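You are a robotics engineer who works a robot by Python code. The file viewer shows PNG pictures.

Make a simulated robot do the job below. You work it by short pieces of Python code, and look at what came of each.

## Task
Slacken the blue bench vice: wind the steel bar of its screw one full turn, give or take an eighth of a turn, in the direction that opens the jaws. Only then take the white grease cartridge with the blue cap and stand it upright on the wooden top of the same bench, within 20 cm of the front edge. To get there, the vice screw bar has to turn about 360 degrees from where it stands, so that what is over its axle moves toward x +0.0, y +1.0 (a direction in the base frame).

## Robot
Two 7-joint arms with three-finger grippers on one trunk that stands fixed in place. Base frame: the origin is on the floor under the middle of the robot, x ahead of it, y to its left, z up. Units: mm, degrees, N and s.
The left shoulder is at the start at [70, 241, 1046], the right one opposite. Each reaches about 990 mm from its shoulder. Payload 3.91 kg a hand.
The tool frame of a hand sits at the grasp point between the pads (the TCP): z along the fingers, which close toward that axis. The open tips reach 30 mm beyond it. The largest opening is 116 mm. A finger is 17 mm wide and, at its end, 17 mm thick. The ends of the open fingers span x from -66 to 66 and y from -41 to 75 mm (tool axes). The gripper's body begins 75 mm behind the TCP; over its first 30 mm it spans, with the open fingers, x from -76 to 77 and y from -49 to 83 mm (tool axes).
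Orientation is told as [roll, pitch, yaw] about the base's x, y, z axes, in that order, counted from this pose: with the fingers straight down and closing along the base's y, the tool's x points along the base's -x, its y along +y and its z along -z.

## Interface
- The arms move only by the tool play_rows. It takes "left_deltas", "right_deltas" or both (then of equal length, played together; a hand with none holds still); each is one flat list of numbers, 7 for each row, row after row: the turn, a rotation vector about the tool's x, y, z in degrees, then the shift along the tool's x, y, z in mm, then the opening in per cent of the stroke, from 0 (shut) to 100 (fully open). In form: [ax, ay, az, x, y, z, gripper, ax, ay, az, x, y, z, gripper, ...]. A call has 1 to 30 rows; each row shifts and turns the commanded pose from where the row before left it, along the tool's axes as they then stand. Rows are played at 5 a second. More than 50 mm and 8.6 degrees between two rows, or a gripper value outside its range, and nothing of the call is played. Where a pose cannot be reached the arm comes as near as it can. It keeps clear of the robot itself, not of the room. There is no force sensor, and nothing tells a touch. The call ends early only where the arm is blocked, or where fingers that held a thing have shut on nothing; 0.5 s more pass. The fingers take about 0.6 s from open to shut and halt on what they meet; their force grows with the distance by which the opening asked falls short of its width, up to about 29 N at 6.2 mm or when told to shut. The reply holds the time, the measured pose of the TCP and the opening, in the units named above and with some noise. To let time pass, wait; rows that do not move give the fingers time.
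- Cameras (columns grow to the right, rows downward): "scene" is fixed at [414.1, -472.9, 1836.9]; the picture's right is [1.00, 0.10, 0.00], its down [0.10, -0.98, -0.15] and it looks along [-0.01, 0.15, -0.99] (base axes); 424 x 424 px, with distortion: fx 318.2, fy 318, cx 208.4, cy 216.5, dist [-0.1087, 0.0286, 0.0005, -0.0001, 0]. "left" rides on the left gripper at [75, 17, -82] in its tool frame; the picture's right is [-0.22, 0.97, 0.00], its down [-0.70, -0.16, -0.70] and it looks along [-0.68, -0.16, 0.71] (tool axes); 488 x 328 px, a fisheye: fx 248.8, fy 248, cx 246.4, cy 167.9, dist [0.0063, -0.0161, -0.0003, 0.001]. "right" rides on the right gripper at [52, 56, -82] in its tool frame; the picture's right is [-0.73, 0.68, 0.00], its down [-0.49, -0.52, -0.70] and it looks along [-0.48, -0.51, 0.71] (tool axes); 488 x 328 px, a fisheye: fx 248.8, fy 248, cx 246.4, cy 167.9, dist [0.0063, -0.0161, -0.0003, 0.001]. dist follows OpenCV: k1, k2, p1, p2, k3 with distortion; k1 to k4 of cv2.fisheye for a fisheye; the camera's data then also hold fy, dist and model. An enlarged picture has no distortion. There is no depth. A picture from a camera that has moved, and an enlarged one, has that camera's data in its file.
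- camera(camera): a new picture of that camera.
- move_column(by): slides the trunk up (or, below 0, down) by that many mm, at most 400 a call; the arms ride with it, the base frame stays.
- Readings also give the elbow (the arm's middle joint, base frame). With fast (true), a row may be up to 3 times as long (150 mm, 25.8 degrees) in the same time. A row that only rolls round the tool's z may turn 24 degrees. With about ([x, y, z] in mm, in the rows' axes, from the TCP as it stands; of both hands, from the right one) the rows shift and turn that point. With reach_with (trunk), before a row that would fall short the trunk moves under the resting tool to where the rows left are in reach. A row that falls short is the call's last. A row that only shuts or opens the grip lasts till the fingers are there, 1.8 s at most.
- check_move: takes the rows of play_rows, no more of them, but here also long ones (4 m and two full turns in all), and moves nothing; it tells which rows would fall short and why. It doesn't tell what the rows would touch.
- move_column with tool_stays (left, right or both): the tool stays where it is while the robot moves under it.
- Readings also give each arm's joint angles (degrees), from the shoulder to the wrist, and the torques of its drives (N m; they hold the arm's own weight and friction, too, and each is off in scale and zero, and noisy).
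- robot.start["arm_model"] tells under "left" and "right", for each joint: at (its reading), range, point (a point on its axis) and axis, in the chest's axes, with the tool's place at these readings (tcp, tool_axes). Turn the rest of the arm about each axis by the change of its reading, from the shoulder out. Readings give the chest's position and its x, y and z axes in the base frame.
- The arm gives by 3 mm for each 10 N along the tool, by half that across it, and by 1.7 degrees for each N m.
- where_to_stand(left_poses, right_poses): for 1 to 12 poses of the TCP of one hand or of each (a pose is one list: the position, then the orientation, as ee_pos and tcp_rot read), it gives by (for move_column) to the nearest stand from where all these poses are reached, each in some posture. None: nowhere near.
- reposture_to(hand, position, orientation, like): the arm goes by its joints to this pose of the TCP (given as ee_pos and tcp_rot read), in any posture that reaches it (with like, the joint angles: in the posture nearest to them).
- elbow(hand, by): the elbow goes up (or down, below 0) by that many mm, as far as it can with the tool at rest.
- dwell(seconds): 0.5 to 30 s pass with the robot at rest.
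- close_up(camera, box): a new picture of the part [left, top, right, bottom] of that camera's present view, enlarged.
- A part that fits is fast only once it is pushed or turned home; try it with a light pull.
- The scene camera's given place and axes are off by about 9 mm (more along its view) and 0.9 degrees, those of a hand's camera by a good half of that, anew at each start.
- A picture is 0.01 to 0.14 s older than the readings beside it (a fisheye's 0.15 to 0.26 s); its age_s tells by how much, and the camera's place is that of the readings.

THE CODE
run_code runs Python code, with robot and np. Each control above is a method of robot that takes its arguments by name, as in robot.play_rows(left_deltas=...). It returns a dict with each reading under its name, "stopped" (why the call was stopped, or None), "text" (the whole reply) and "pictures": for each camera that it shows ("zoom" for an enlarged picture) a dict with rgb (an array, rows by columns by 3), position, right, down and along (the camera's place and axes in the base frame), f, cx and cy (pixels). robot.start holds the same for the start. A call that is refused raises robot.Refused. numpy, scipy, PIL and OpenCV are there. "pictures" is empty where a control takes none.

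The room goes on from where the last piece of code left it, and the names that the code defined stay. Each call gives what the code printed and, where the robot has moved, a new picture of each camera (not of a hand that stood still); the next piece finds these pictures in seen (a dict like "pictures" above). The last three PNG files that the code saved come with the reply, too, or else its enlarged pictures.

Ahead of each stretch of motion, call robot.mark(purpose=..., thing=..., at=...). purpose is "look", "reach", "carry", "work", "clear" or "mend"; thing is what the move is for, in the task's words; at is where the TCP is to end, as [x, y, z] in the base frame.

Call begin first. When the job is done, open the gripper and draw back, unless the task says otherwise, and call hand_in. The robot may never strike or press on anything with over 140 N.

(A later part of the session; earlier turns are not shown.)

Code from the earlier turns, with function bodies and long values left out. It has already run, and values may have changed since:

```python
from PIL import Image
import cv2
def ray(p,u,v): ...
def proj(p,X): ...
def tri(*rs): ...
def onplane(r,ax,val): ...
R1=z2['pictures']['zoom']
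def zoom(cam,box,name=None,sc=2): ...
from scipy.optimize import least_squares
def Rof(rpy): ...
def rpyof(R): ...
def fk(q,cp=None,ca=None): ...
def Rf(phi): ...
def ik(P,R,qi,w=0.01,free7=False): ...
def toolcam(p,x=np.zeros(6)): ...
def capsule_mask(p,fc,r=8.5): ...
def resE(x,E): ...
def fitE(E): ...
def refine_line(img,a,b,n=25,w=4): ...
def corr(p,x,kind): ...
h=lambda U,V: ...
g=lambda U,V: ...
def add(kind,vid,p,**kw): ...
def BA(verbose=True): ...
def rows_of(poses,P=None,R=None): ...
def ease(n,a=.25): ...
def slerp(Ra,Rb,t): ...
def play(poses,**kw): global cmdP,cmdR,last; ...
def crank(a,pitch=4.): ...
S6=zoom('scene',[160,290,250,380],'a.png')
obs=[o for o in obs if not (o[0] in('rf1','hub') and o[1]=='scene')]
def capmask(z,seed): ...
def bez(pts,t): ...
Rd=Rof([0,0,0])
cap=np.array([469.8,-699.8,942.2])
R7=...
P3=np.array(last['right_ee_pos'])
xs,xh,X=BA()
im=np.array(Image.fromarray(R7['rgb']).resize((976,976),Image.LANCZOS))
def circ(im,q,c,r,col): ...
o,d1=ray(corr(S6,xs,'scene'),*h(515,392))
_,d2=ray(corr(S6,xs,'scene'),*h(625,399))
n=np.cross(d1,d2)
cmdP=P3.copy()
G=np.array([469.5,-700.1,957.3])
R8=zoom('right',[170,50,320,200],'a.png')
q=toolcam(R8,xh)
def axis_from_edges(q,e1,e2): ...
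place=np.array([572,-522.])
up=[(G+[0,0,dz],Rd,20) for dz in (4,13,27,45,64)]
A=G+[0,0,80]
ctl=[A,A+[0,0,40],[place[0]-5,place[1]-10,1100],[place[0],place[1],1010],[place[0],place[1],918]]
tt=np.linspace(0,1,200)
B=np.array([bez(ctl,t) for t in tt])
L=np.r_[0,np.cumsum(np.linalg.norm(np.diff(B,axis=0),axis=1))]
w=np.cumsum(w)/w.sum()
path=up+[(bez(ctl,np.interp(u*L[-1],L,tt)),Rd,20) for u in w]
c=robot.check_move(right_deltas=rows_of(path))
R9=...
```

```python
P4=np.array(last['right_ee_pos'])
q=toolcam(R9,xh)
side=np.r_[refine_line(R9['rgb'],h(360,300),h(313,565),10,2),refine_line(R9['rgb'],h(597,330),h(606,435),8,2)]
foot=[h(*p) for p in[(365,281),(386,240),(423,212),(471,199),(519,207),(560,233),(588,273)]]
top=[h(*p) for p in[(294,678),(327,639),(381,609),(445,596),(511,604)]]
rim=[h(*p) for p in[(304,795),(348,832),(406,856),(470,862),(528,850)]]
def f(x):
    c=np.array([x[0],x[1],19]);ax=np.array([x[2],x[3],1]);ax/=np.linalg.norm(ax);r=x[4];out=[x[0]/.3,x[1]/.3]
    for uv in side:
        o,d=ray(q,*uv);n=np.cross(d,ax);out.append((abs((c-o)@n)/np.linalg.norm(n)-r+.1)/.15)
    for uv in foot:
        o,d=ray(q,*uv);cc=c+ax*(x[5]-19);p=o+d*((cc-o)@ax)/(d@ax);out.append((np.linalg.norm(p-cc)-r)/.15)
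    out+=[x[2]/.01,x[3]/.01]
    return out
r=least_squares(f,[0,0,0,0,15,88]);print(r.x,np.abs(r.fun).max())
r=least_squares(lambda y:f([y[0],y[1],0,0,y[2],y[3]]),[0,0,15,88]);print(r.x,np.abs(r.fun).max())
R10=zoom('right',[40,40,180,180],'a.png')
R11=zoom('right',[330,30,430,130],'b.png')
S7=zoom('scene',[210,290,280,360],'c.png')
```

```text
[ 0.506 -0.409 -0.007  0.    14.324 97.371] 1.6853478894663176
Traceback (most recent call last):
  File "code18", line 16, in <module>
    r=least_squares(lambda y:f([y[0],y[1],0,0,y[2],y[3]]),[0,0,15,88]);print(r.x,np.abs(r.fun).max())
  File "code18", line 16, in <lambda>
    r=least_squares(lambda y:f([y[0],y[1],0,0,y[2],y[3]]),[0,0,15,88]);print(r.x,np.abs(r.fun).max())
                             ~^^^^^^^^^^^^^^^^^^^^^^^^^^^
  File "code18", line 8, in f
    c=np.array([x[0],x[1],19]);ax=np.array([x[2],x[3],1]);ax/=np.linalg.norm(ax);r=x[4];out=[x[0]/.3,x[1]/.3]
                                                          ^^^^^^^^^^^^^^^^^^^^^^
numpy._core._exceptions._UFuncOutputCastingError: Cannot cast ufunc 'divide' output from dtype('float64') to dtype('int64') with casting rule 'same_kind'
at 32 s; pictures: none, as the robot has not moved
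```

```python
r=least_squares(lambda y:f([y[0],y[1],0.,0.,y[2],y[3]]),[0.,0,15,88]);print(r.x,np.abs(r.fun).max())
print('top z',[onplane(ray(q,*uv),2,16.5).round(1) for uv in top+rim],[np.hypot(*onplane(ray(q,*uv),2,16.5)[:2]).round(1) for uv in top+rim])
R10=zoom('right',[60,60,170,170],'a.png')
R11=zoom('right',[340,40,420,120],'b.png')
Image.fromarray(R1['rgb']).resize((976,976),Image.LANCZOS).save('c.png')
```

```text
[ 0.292 -0.222 14.315 96.463] 2.024721051854357
top z [array([14.2, -4.5, 16.5]), array([14.6,  0.2, 16.5]), array([13.3,  5.3, 16.5]), array([10.5,  9.5, 16.5]), array([ 6.3, 12.5, 16.5]), array([  6.1, -13.8,  16.5]), array([  0.6, -14.6,  16.5]), array([ -4.9, -13.3,  16.5]), array([ -9.6, -10. ,  16.5]), array([-12.4,  -5.4,  16.5])] [np.float64(14.9), np.float64(14.6), np.float64(14.3), np.float64(14.2), np.float64(14.0), np.float64(15.1), np.float64(14.6), np.float64(14.2), np.float64(13.8), np.float64(13.5)]
at 32 s; pictures: a.png, b.png, c.png
```

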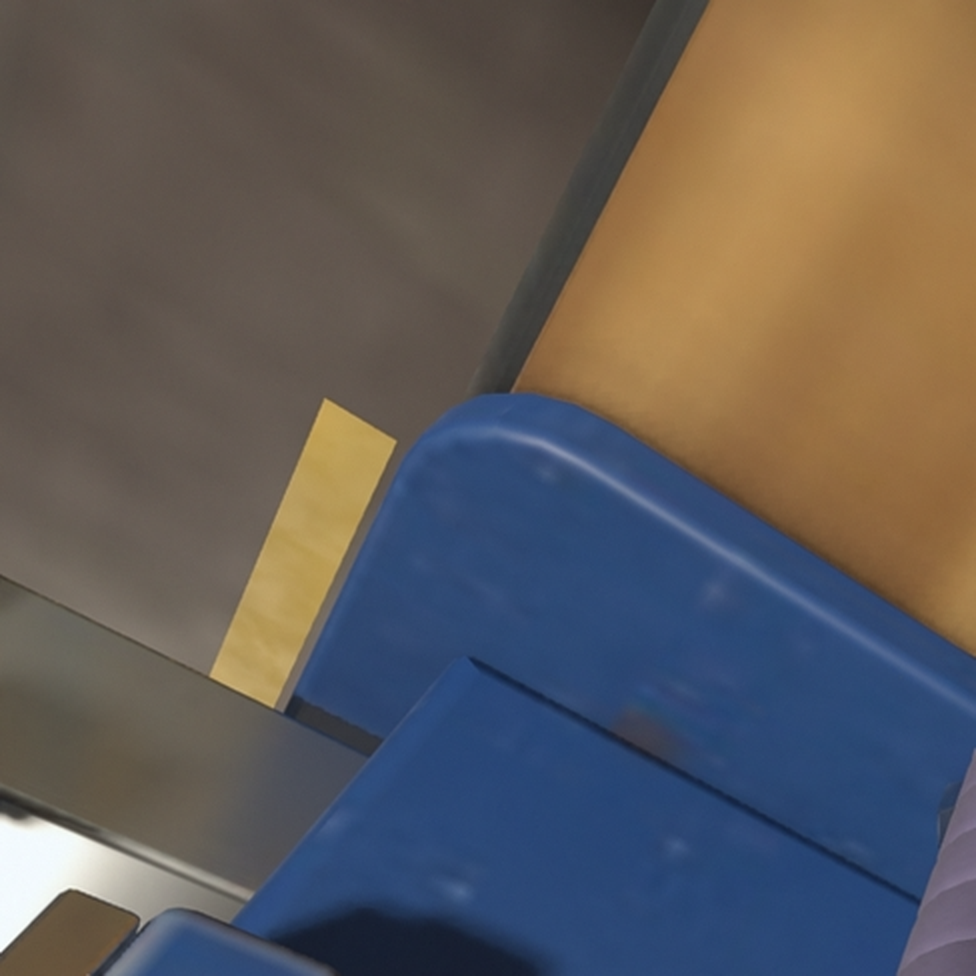

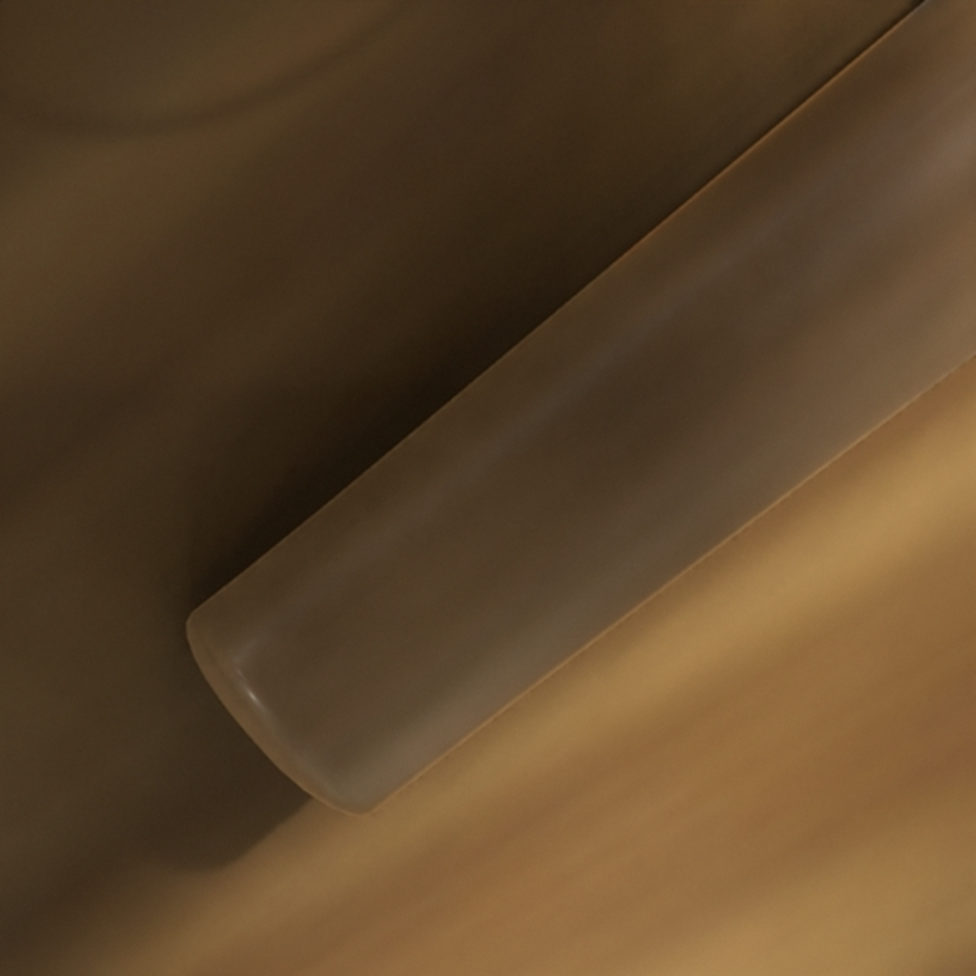

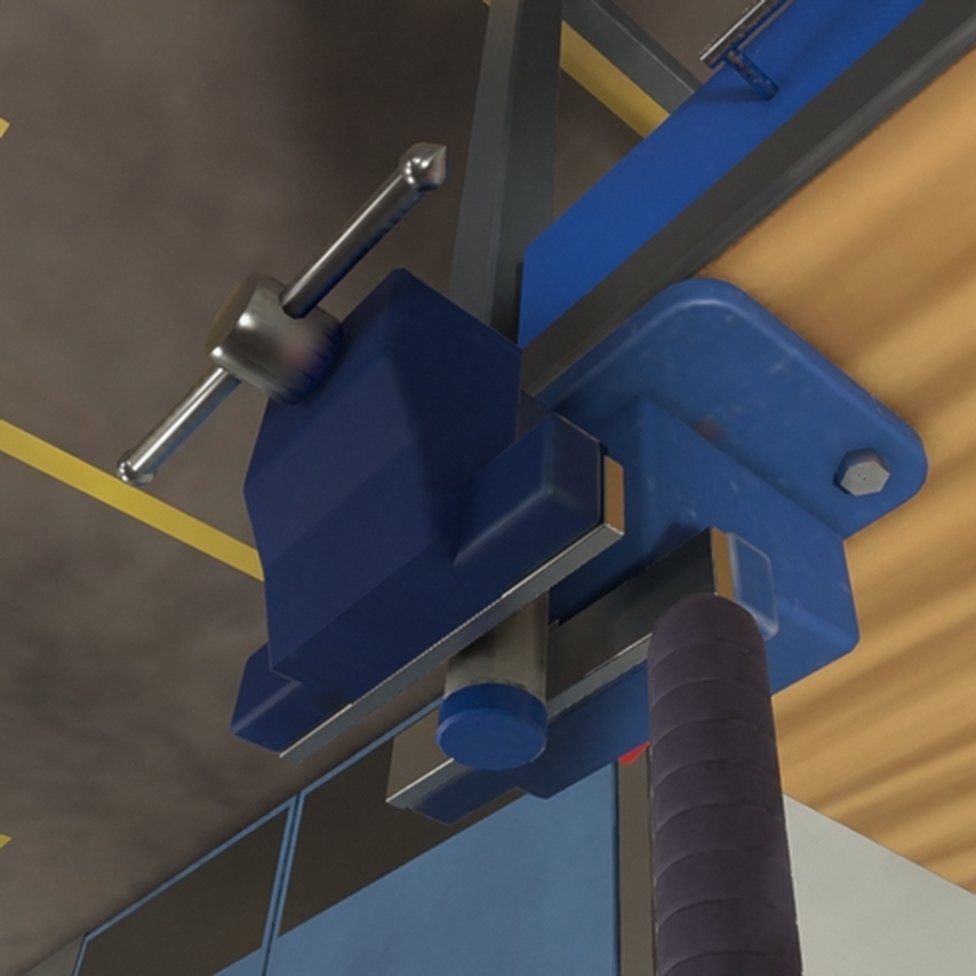

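```python
qq=corr(R10,xh,'hand')
print([onplane(ray(qq,*h(*uv)),2,800.8).round(1) for uv in((513,390),(709,0))])
cmdP=P4.copy();D=np.array([P4[0],P4[1],896.3])
path=[(cmdP+(D-cmdP)*t,Rd,20) for t in (.25,.55,.78,.92,1)]
robot.mark(purpose='carry',thing='white grease cartridge with the blue cap',at=D.tolist())
play(path)
R12=zoom('right',[170,40,310,180],'a.png')
```

```text
[array([ 489. , -617.2,  800.8]), array([ 488.7, -548.7,  800.8])]
stopped: None
t: 33.2
left_ee_pos: [579.0, -33.9, 1127.8]
left_tcp_rot: [0.0, 0.1, 0.2]
left_width: 115.8
right_ee_pos: [573.2, -521.7, 897.3]
right_tcp_rot: [0.0, 0.1, 0.1]
right_width: 28.8
right_joint angles: [112.7, -16.2, -73.6, 91.5, 97.5, -96.5, -41.1]
right_joint torques: [24.72, -2.71, -12.51, -4.53, -0.16, 0.06, 0.07]
right_elbow: [409.2, -165.3, 1177.7]
right joints allow a turn about the tool's z of: [210.0, -130.0]
trunk travel left (down, up): [-583.0, 257.0]
chest position: [4.6, -2.4, 1046.3]
chest axes: [[1.0, 0.0, -0.0042], [0.0, 1.0, 0.0012], [0.0042, -0.0012, 1.0]]
err [1.  1.9 1. ] [-0.   0.1  0.1]
at 33 s; pictures: scene, right, a.png
```

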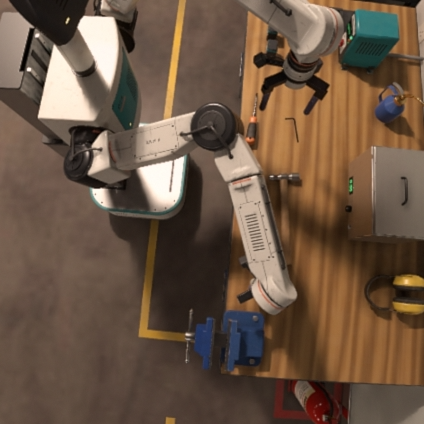

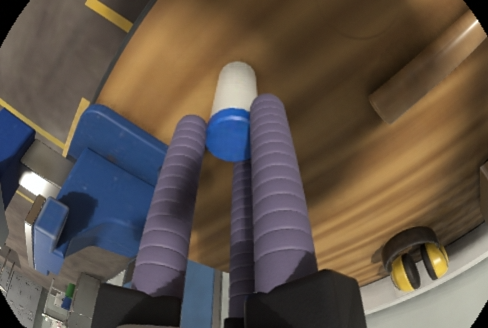

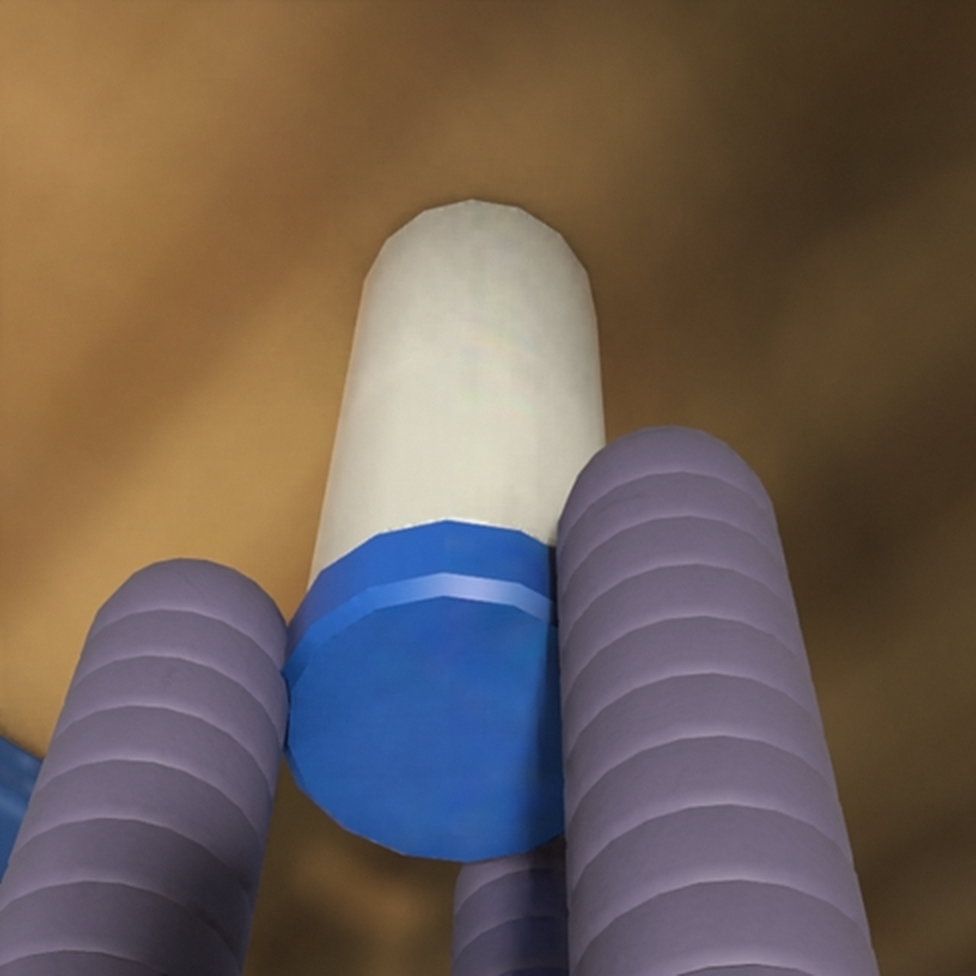

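```python
q0_=corr(R1,xh,'hand')
print([onplane(ray(q0_,*h(*uv)),0,488.5).round(1) for uv in((694,277),(975,66))])
# foot of the vice base, two views
qa=corr(R10,xh,'hand');o,d1=ray(qa,*h(620,430));_,d2=ray(qa,*h(975,657));n=np.cross(d1,d2)
print(tri(ray(qa,*h(513,391)),ray(q0_,*h(693,277))))
print('bcorner views',[onplane(ray(corr(o_[3],xh,'hand'),*o_[4]),0,487.5).round(1) for o_ in obs if o_[0]=='bcorner' and o_[1]=='hand'])
R13=zoom('right',[205,45,275,115],'a.png')
rr=robot.camera(camera='right');print(rr['text'])
```

```text
[array([ 488.5, -624.9,  797.7]), array([ 488.5, -517. ,  805.8])]
(array([ 488.5, -624.3,  795. ]), [2.0, 2.0])
bcorner views [array([ 487.5, -817.1,  800.9]), array([ 487.5, -816.7,  800.3]), array([ 487.5, -821.5,  795.9])]
taken
at 33 s; pictures: a.png
```

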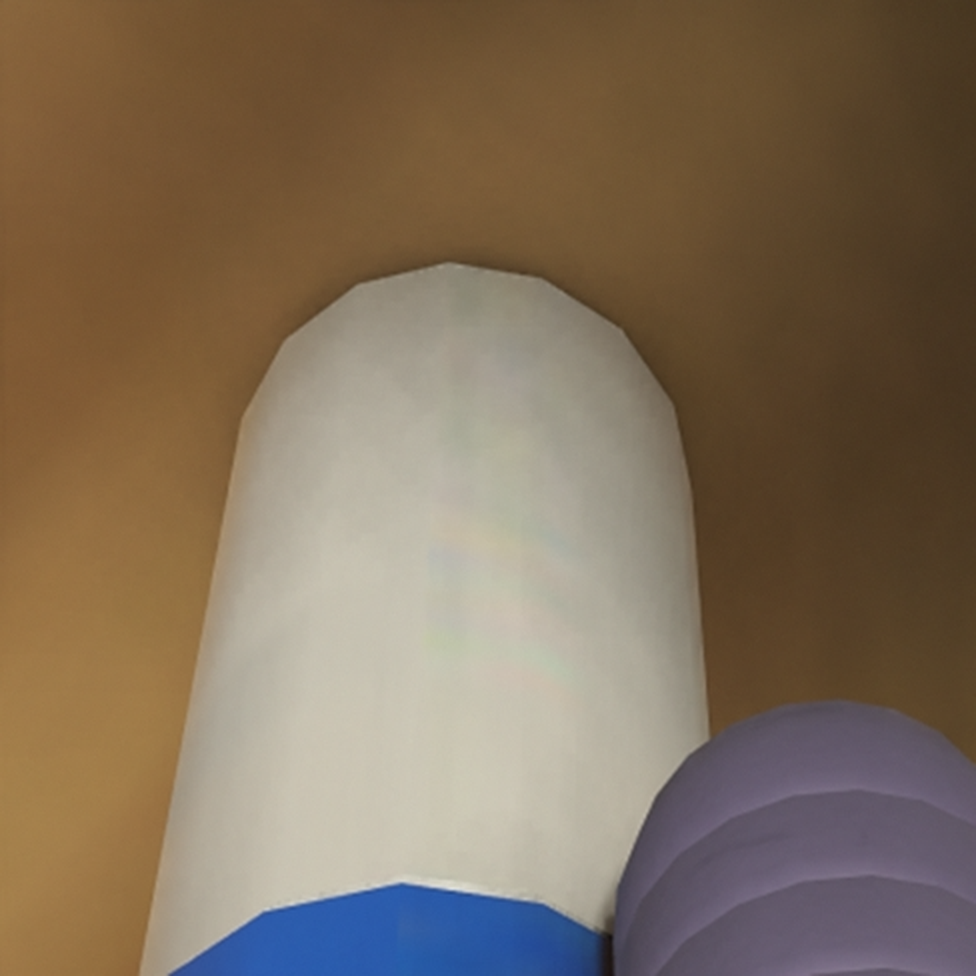

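```python
D2=D-[0,0,1.0];Eend=np.array([470,-520,1040.])
ctl=[D2,D2+[0,0,90],[550,D2[1],1030],Eend]
path=[(D2,Rd,20),(D2,Rd,55)]+[(bez(ctl,t),Rd,100) for t in ease(9,.3)]
robot.mark(purpose='clear',thing='white grease cartridge with the blue cap',at=Eend.tolist())
play(path)
S8=zoom('scene',[175,235,315,375],'a.png')
R14=zoom('right',[90,40,370,300],'b.png')
```

```text
stopped: None
t: 37.3
left_ee_pos: [579.4, -34.0, 1127.6]
left_tcp_rot: [0.0, 0.1, 0.2]
left_width: 115.8
right_ee_pos: [471.1, -518.2, 1040.1]
right_tcp_rot: [0.2, -0.1, 0.2]
right_width: 115.9
right_joint angles: [153.7, -9.4, -52.5, 101.6, 52.4, -84.0, -33.9]
right_joint torques: [16.31, -5.78, -6.67, -10.39, -0.27, -0.04, 0.14]
right_elbow: [249.4, -207.6, 1368.6]
right joints allow a turn about the tool's z of: [120.0, -160.0]
trunk travel left (down, up): [-583.0, 257.0]
chest position: [3.2, -1.1, 1045.3]
chest axes: [[1.0, 0.0, -0.0037], [0.0, 1.0, 0.0013], [0.0037, -0.0013, 1.0]]
err [1.1 1.8 0.1] [ 0.2 -0.1  0.2]
at 37 s; pictures: scene, right, a.png, b.png
```

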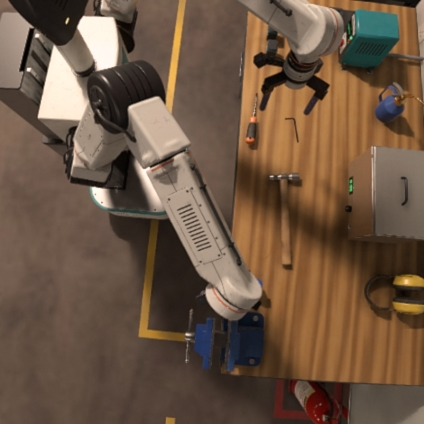

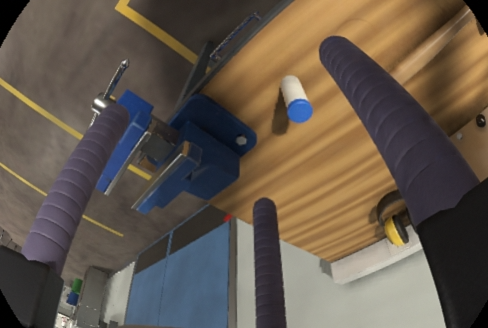

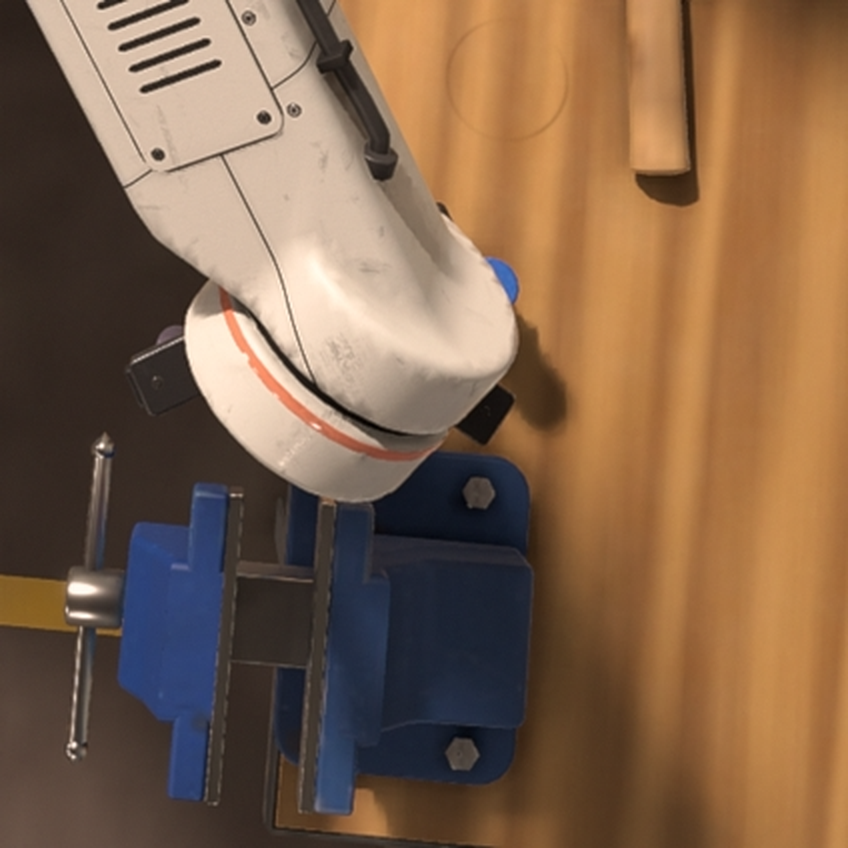

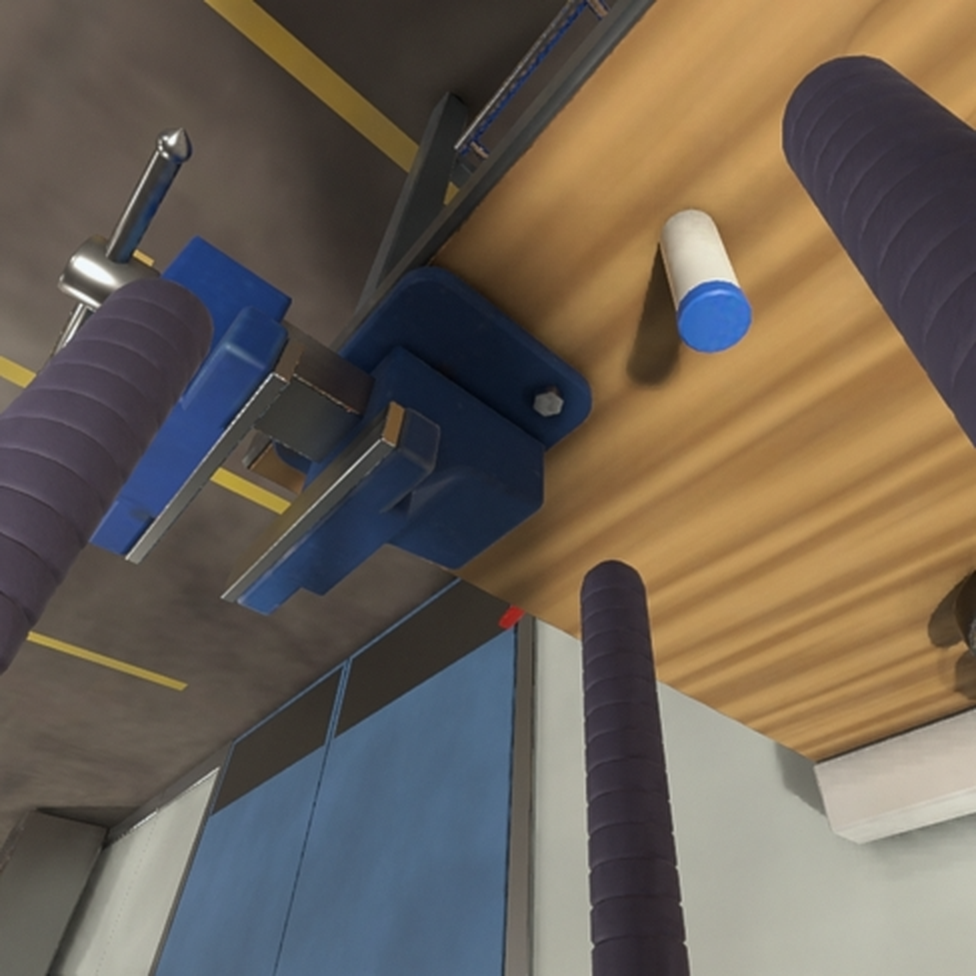

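Request:
hand_in()

```text
Handed in.
```

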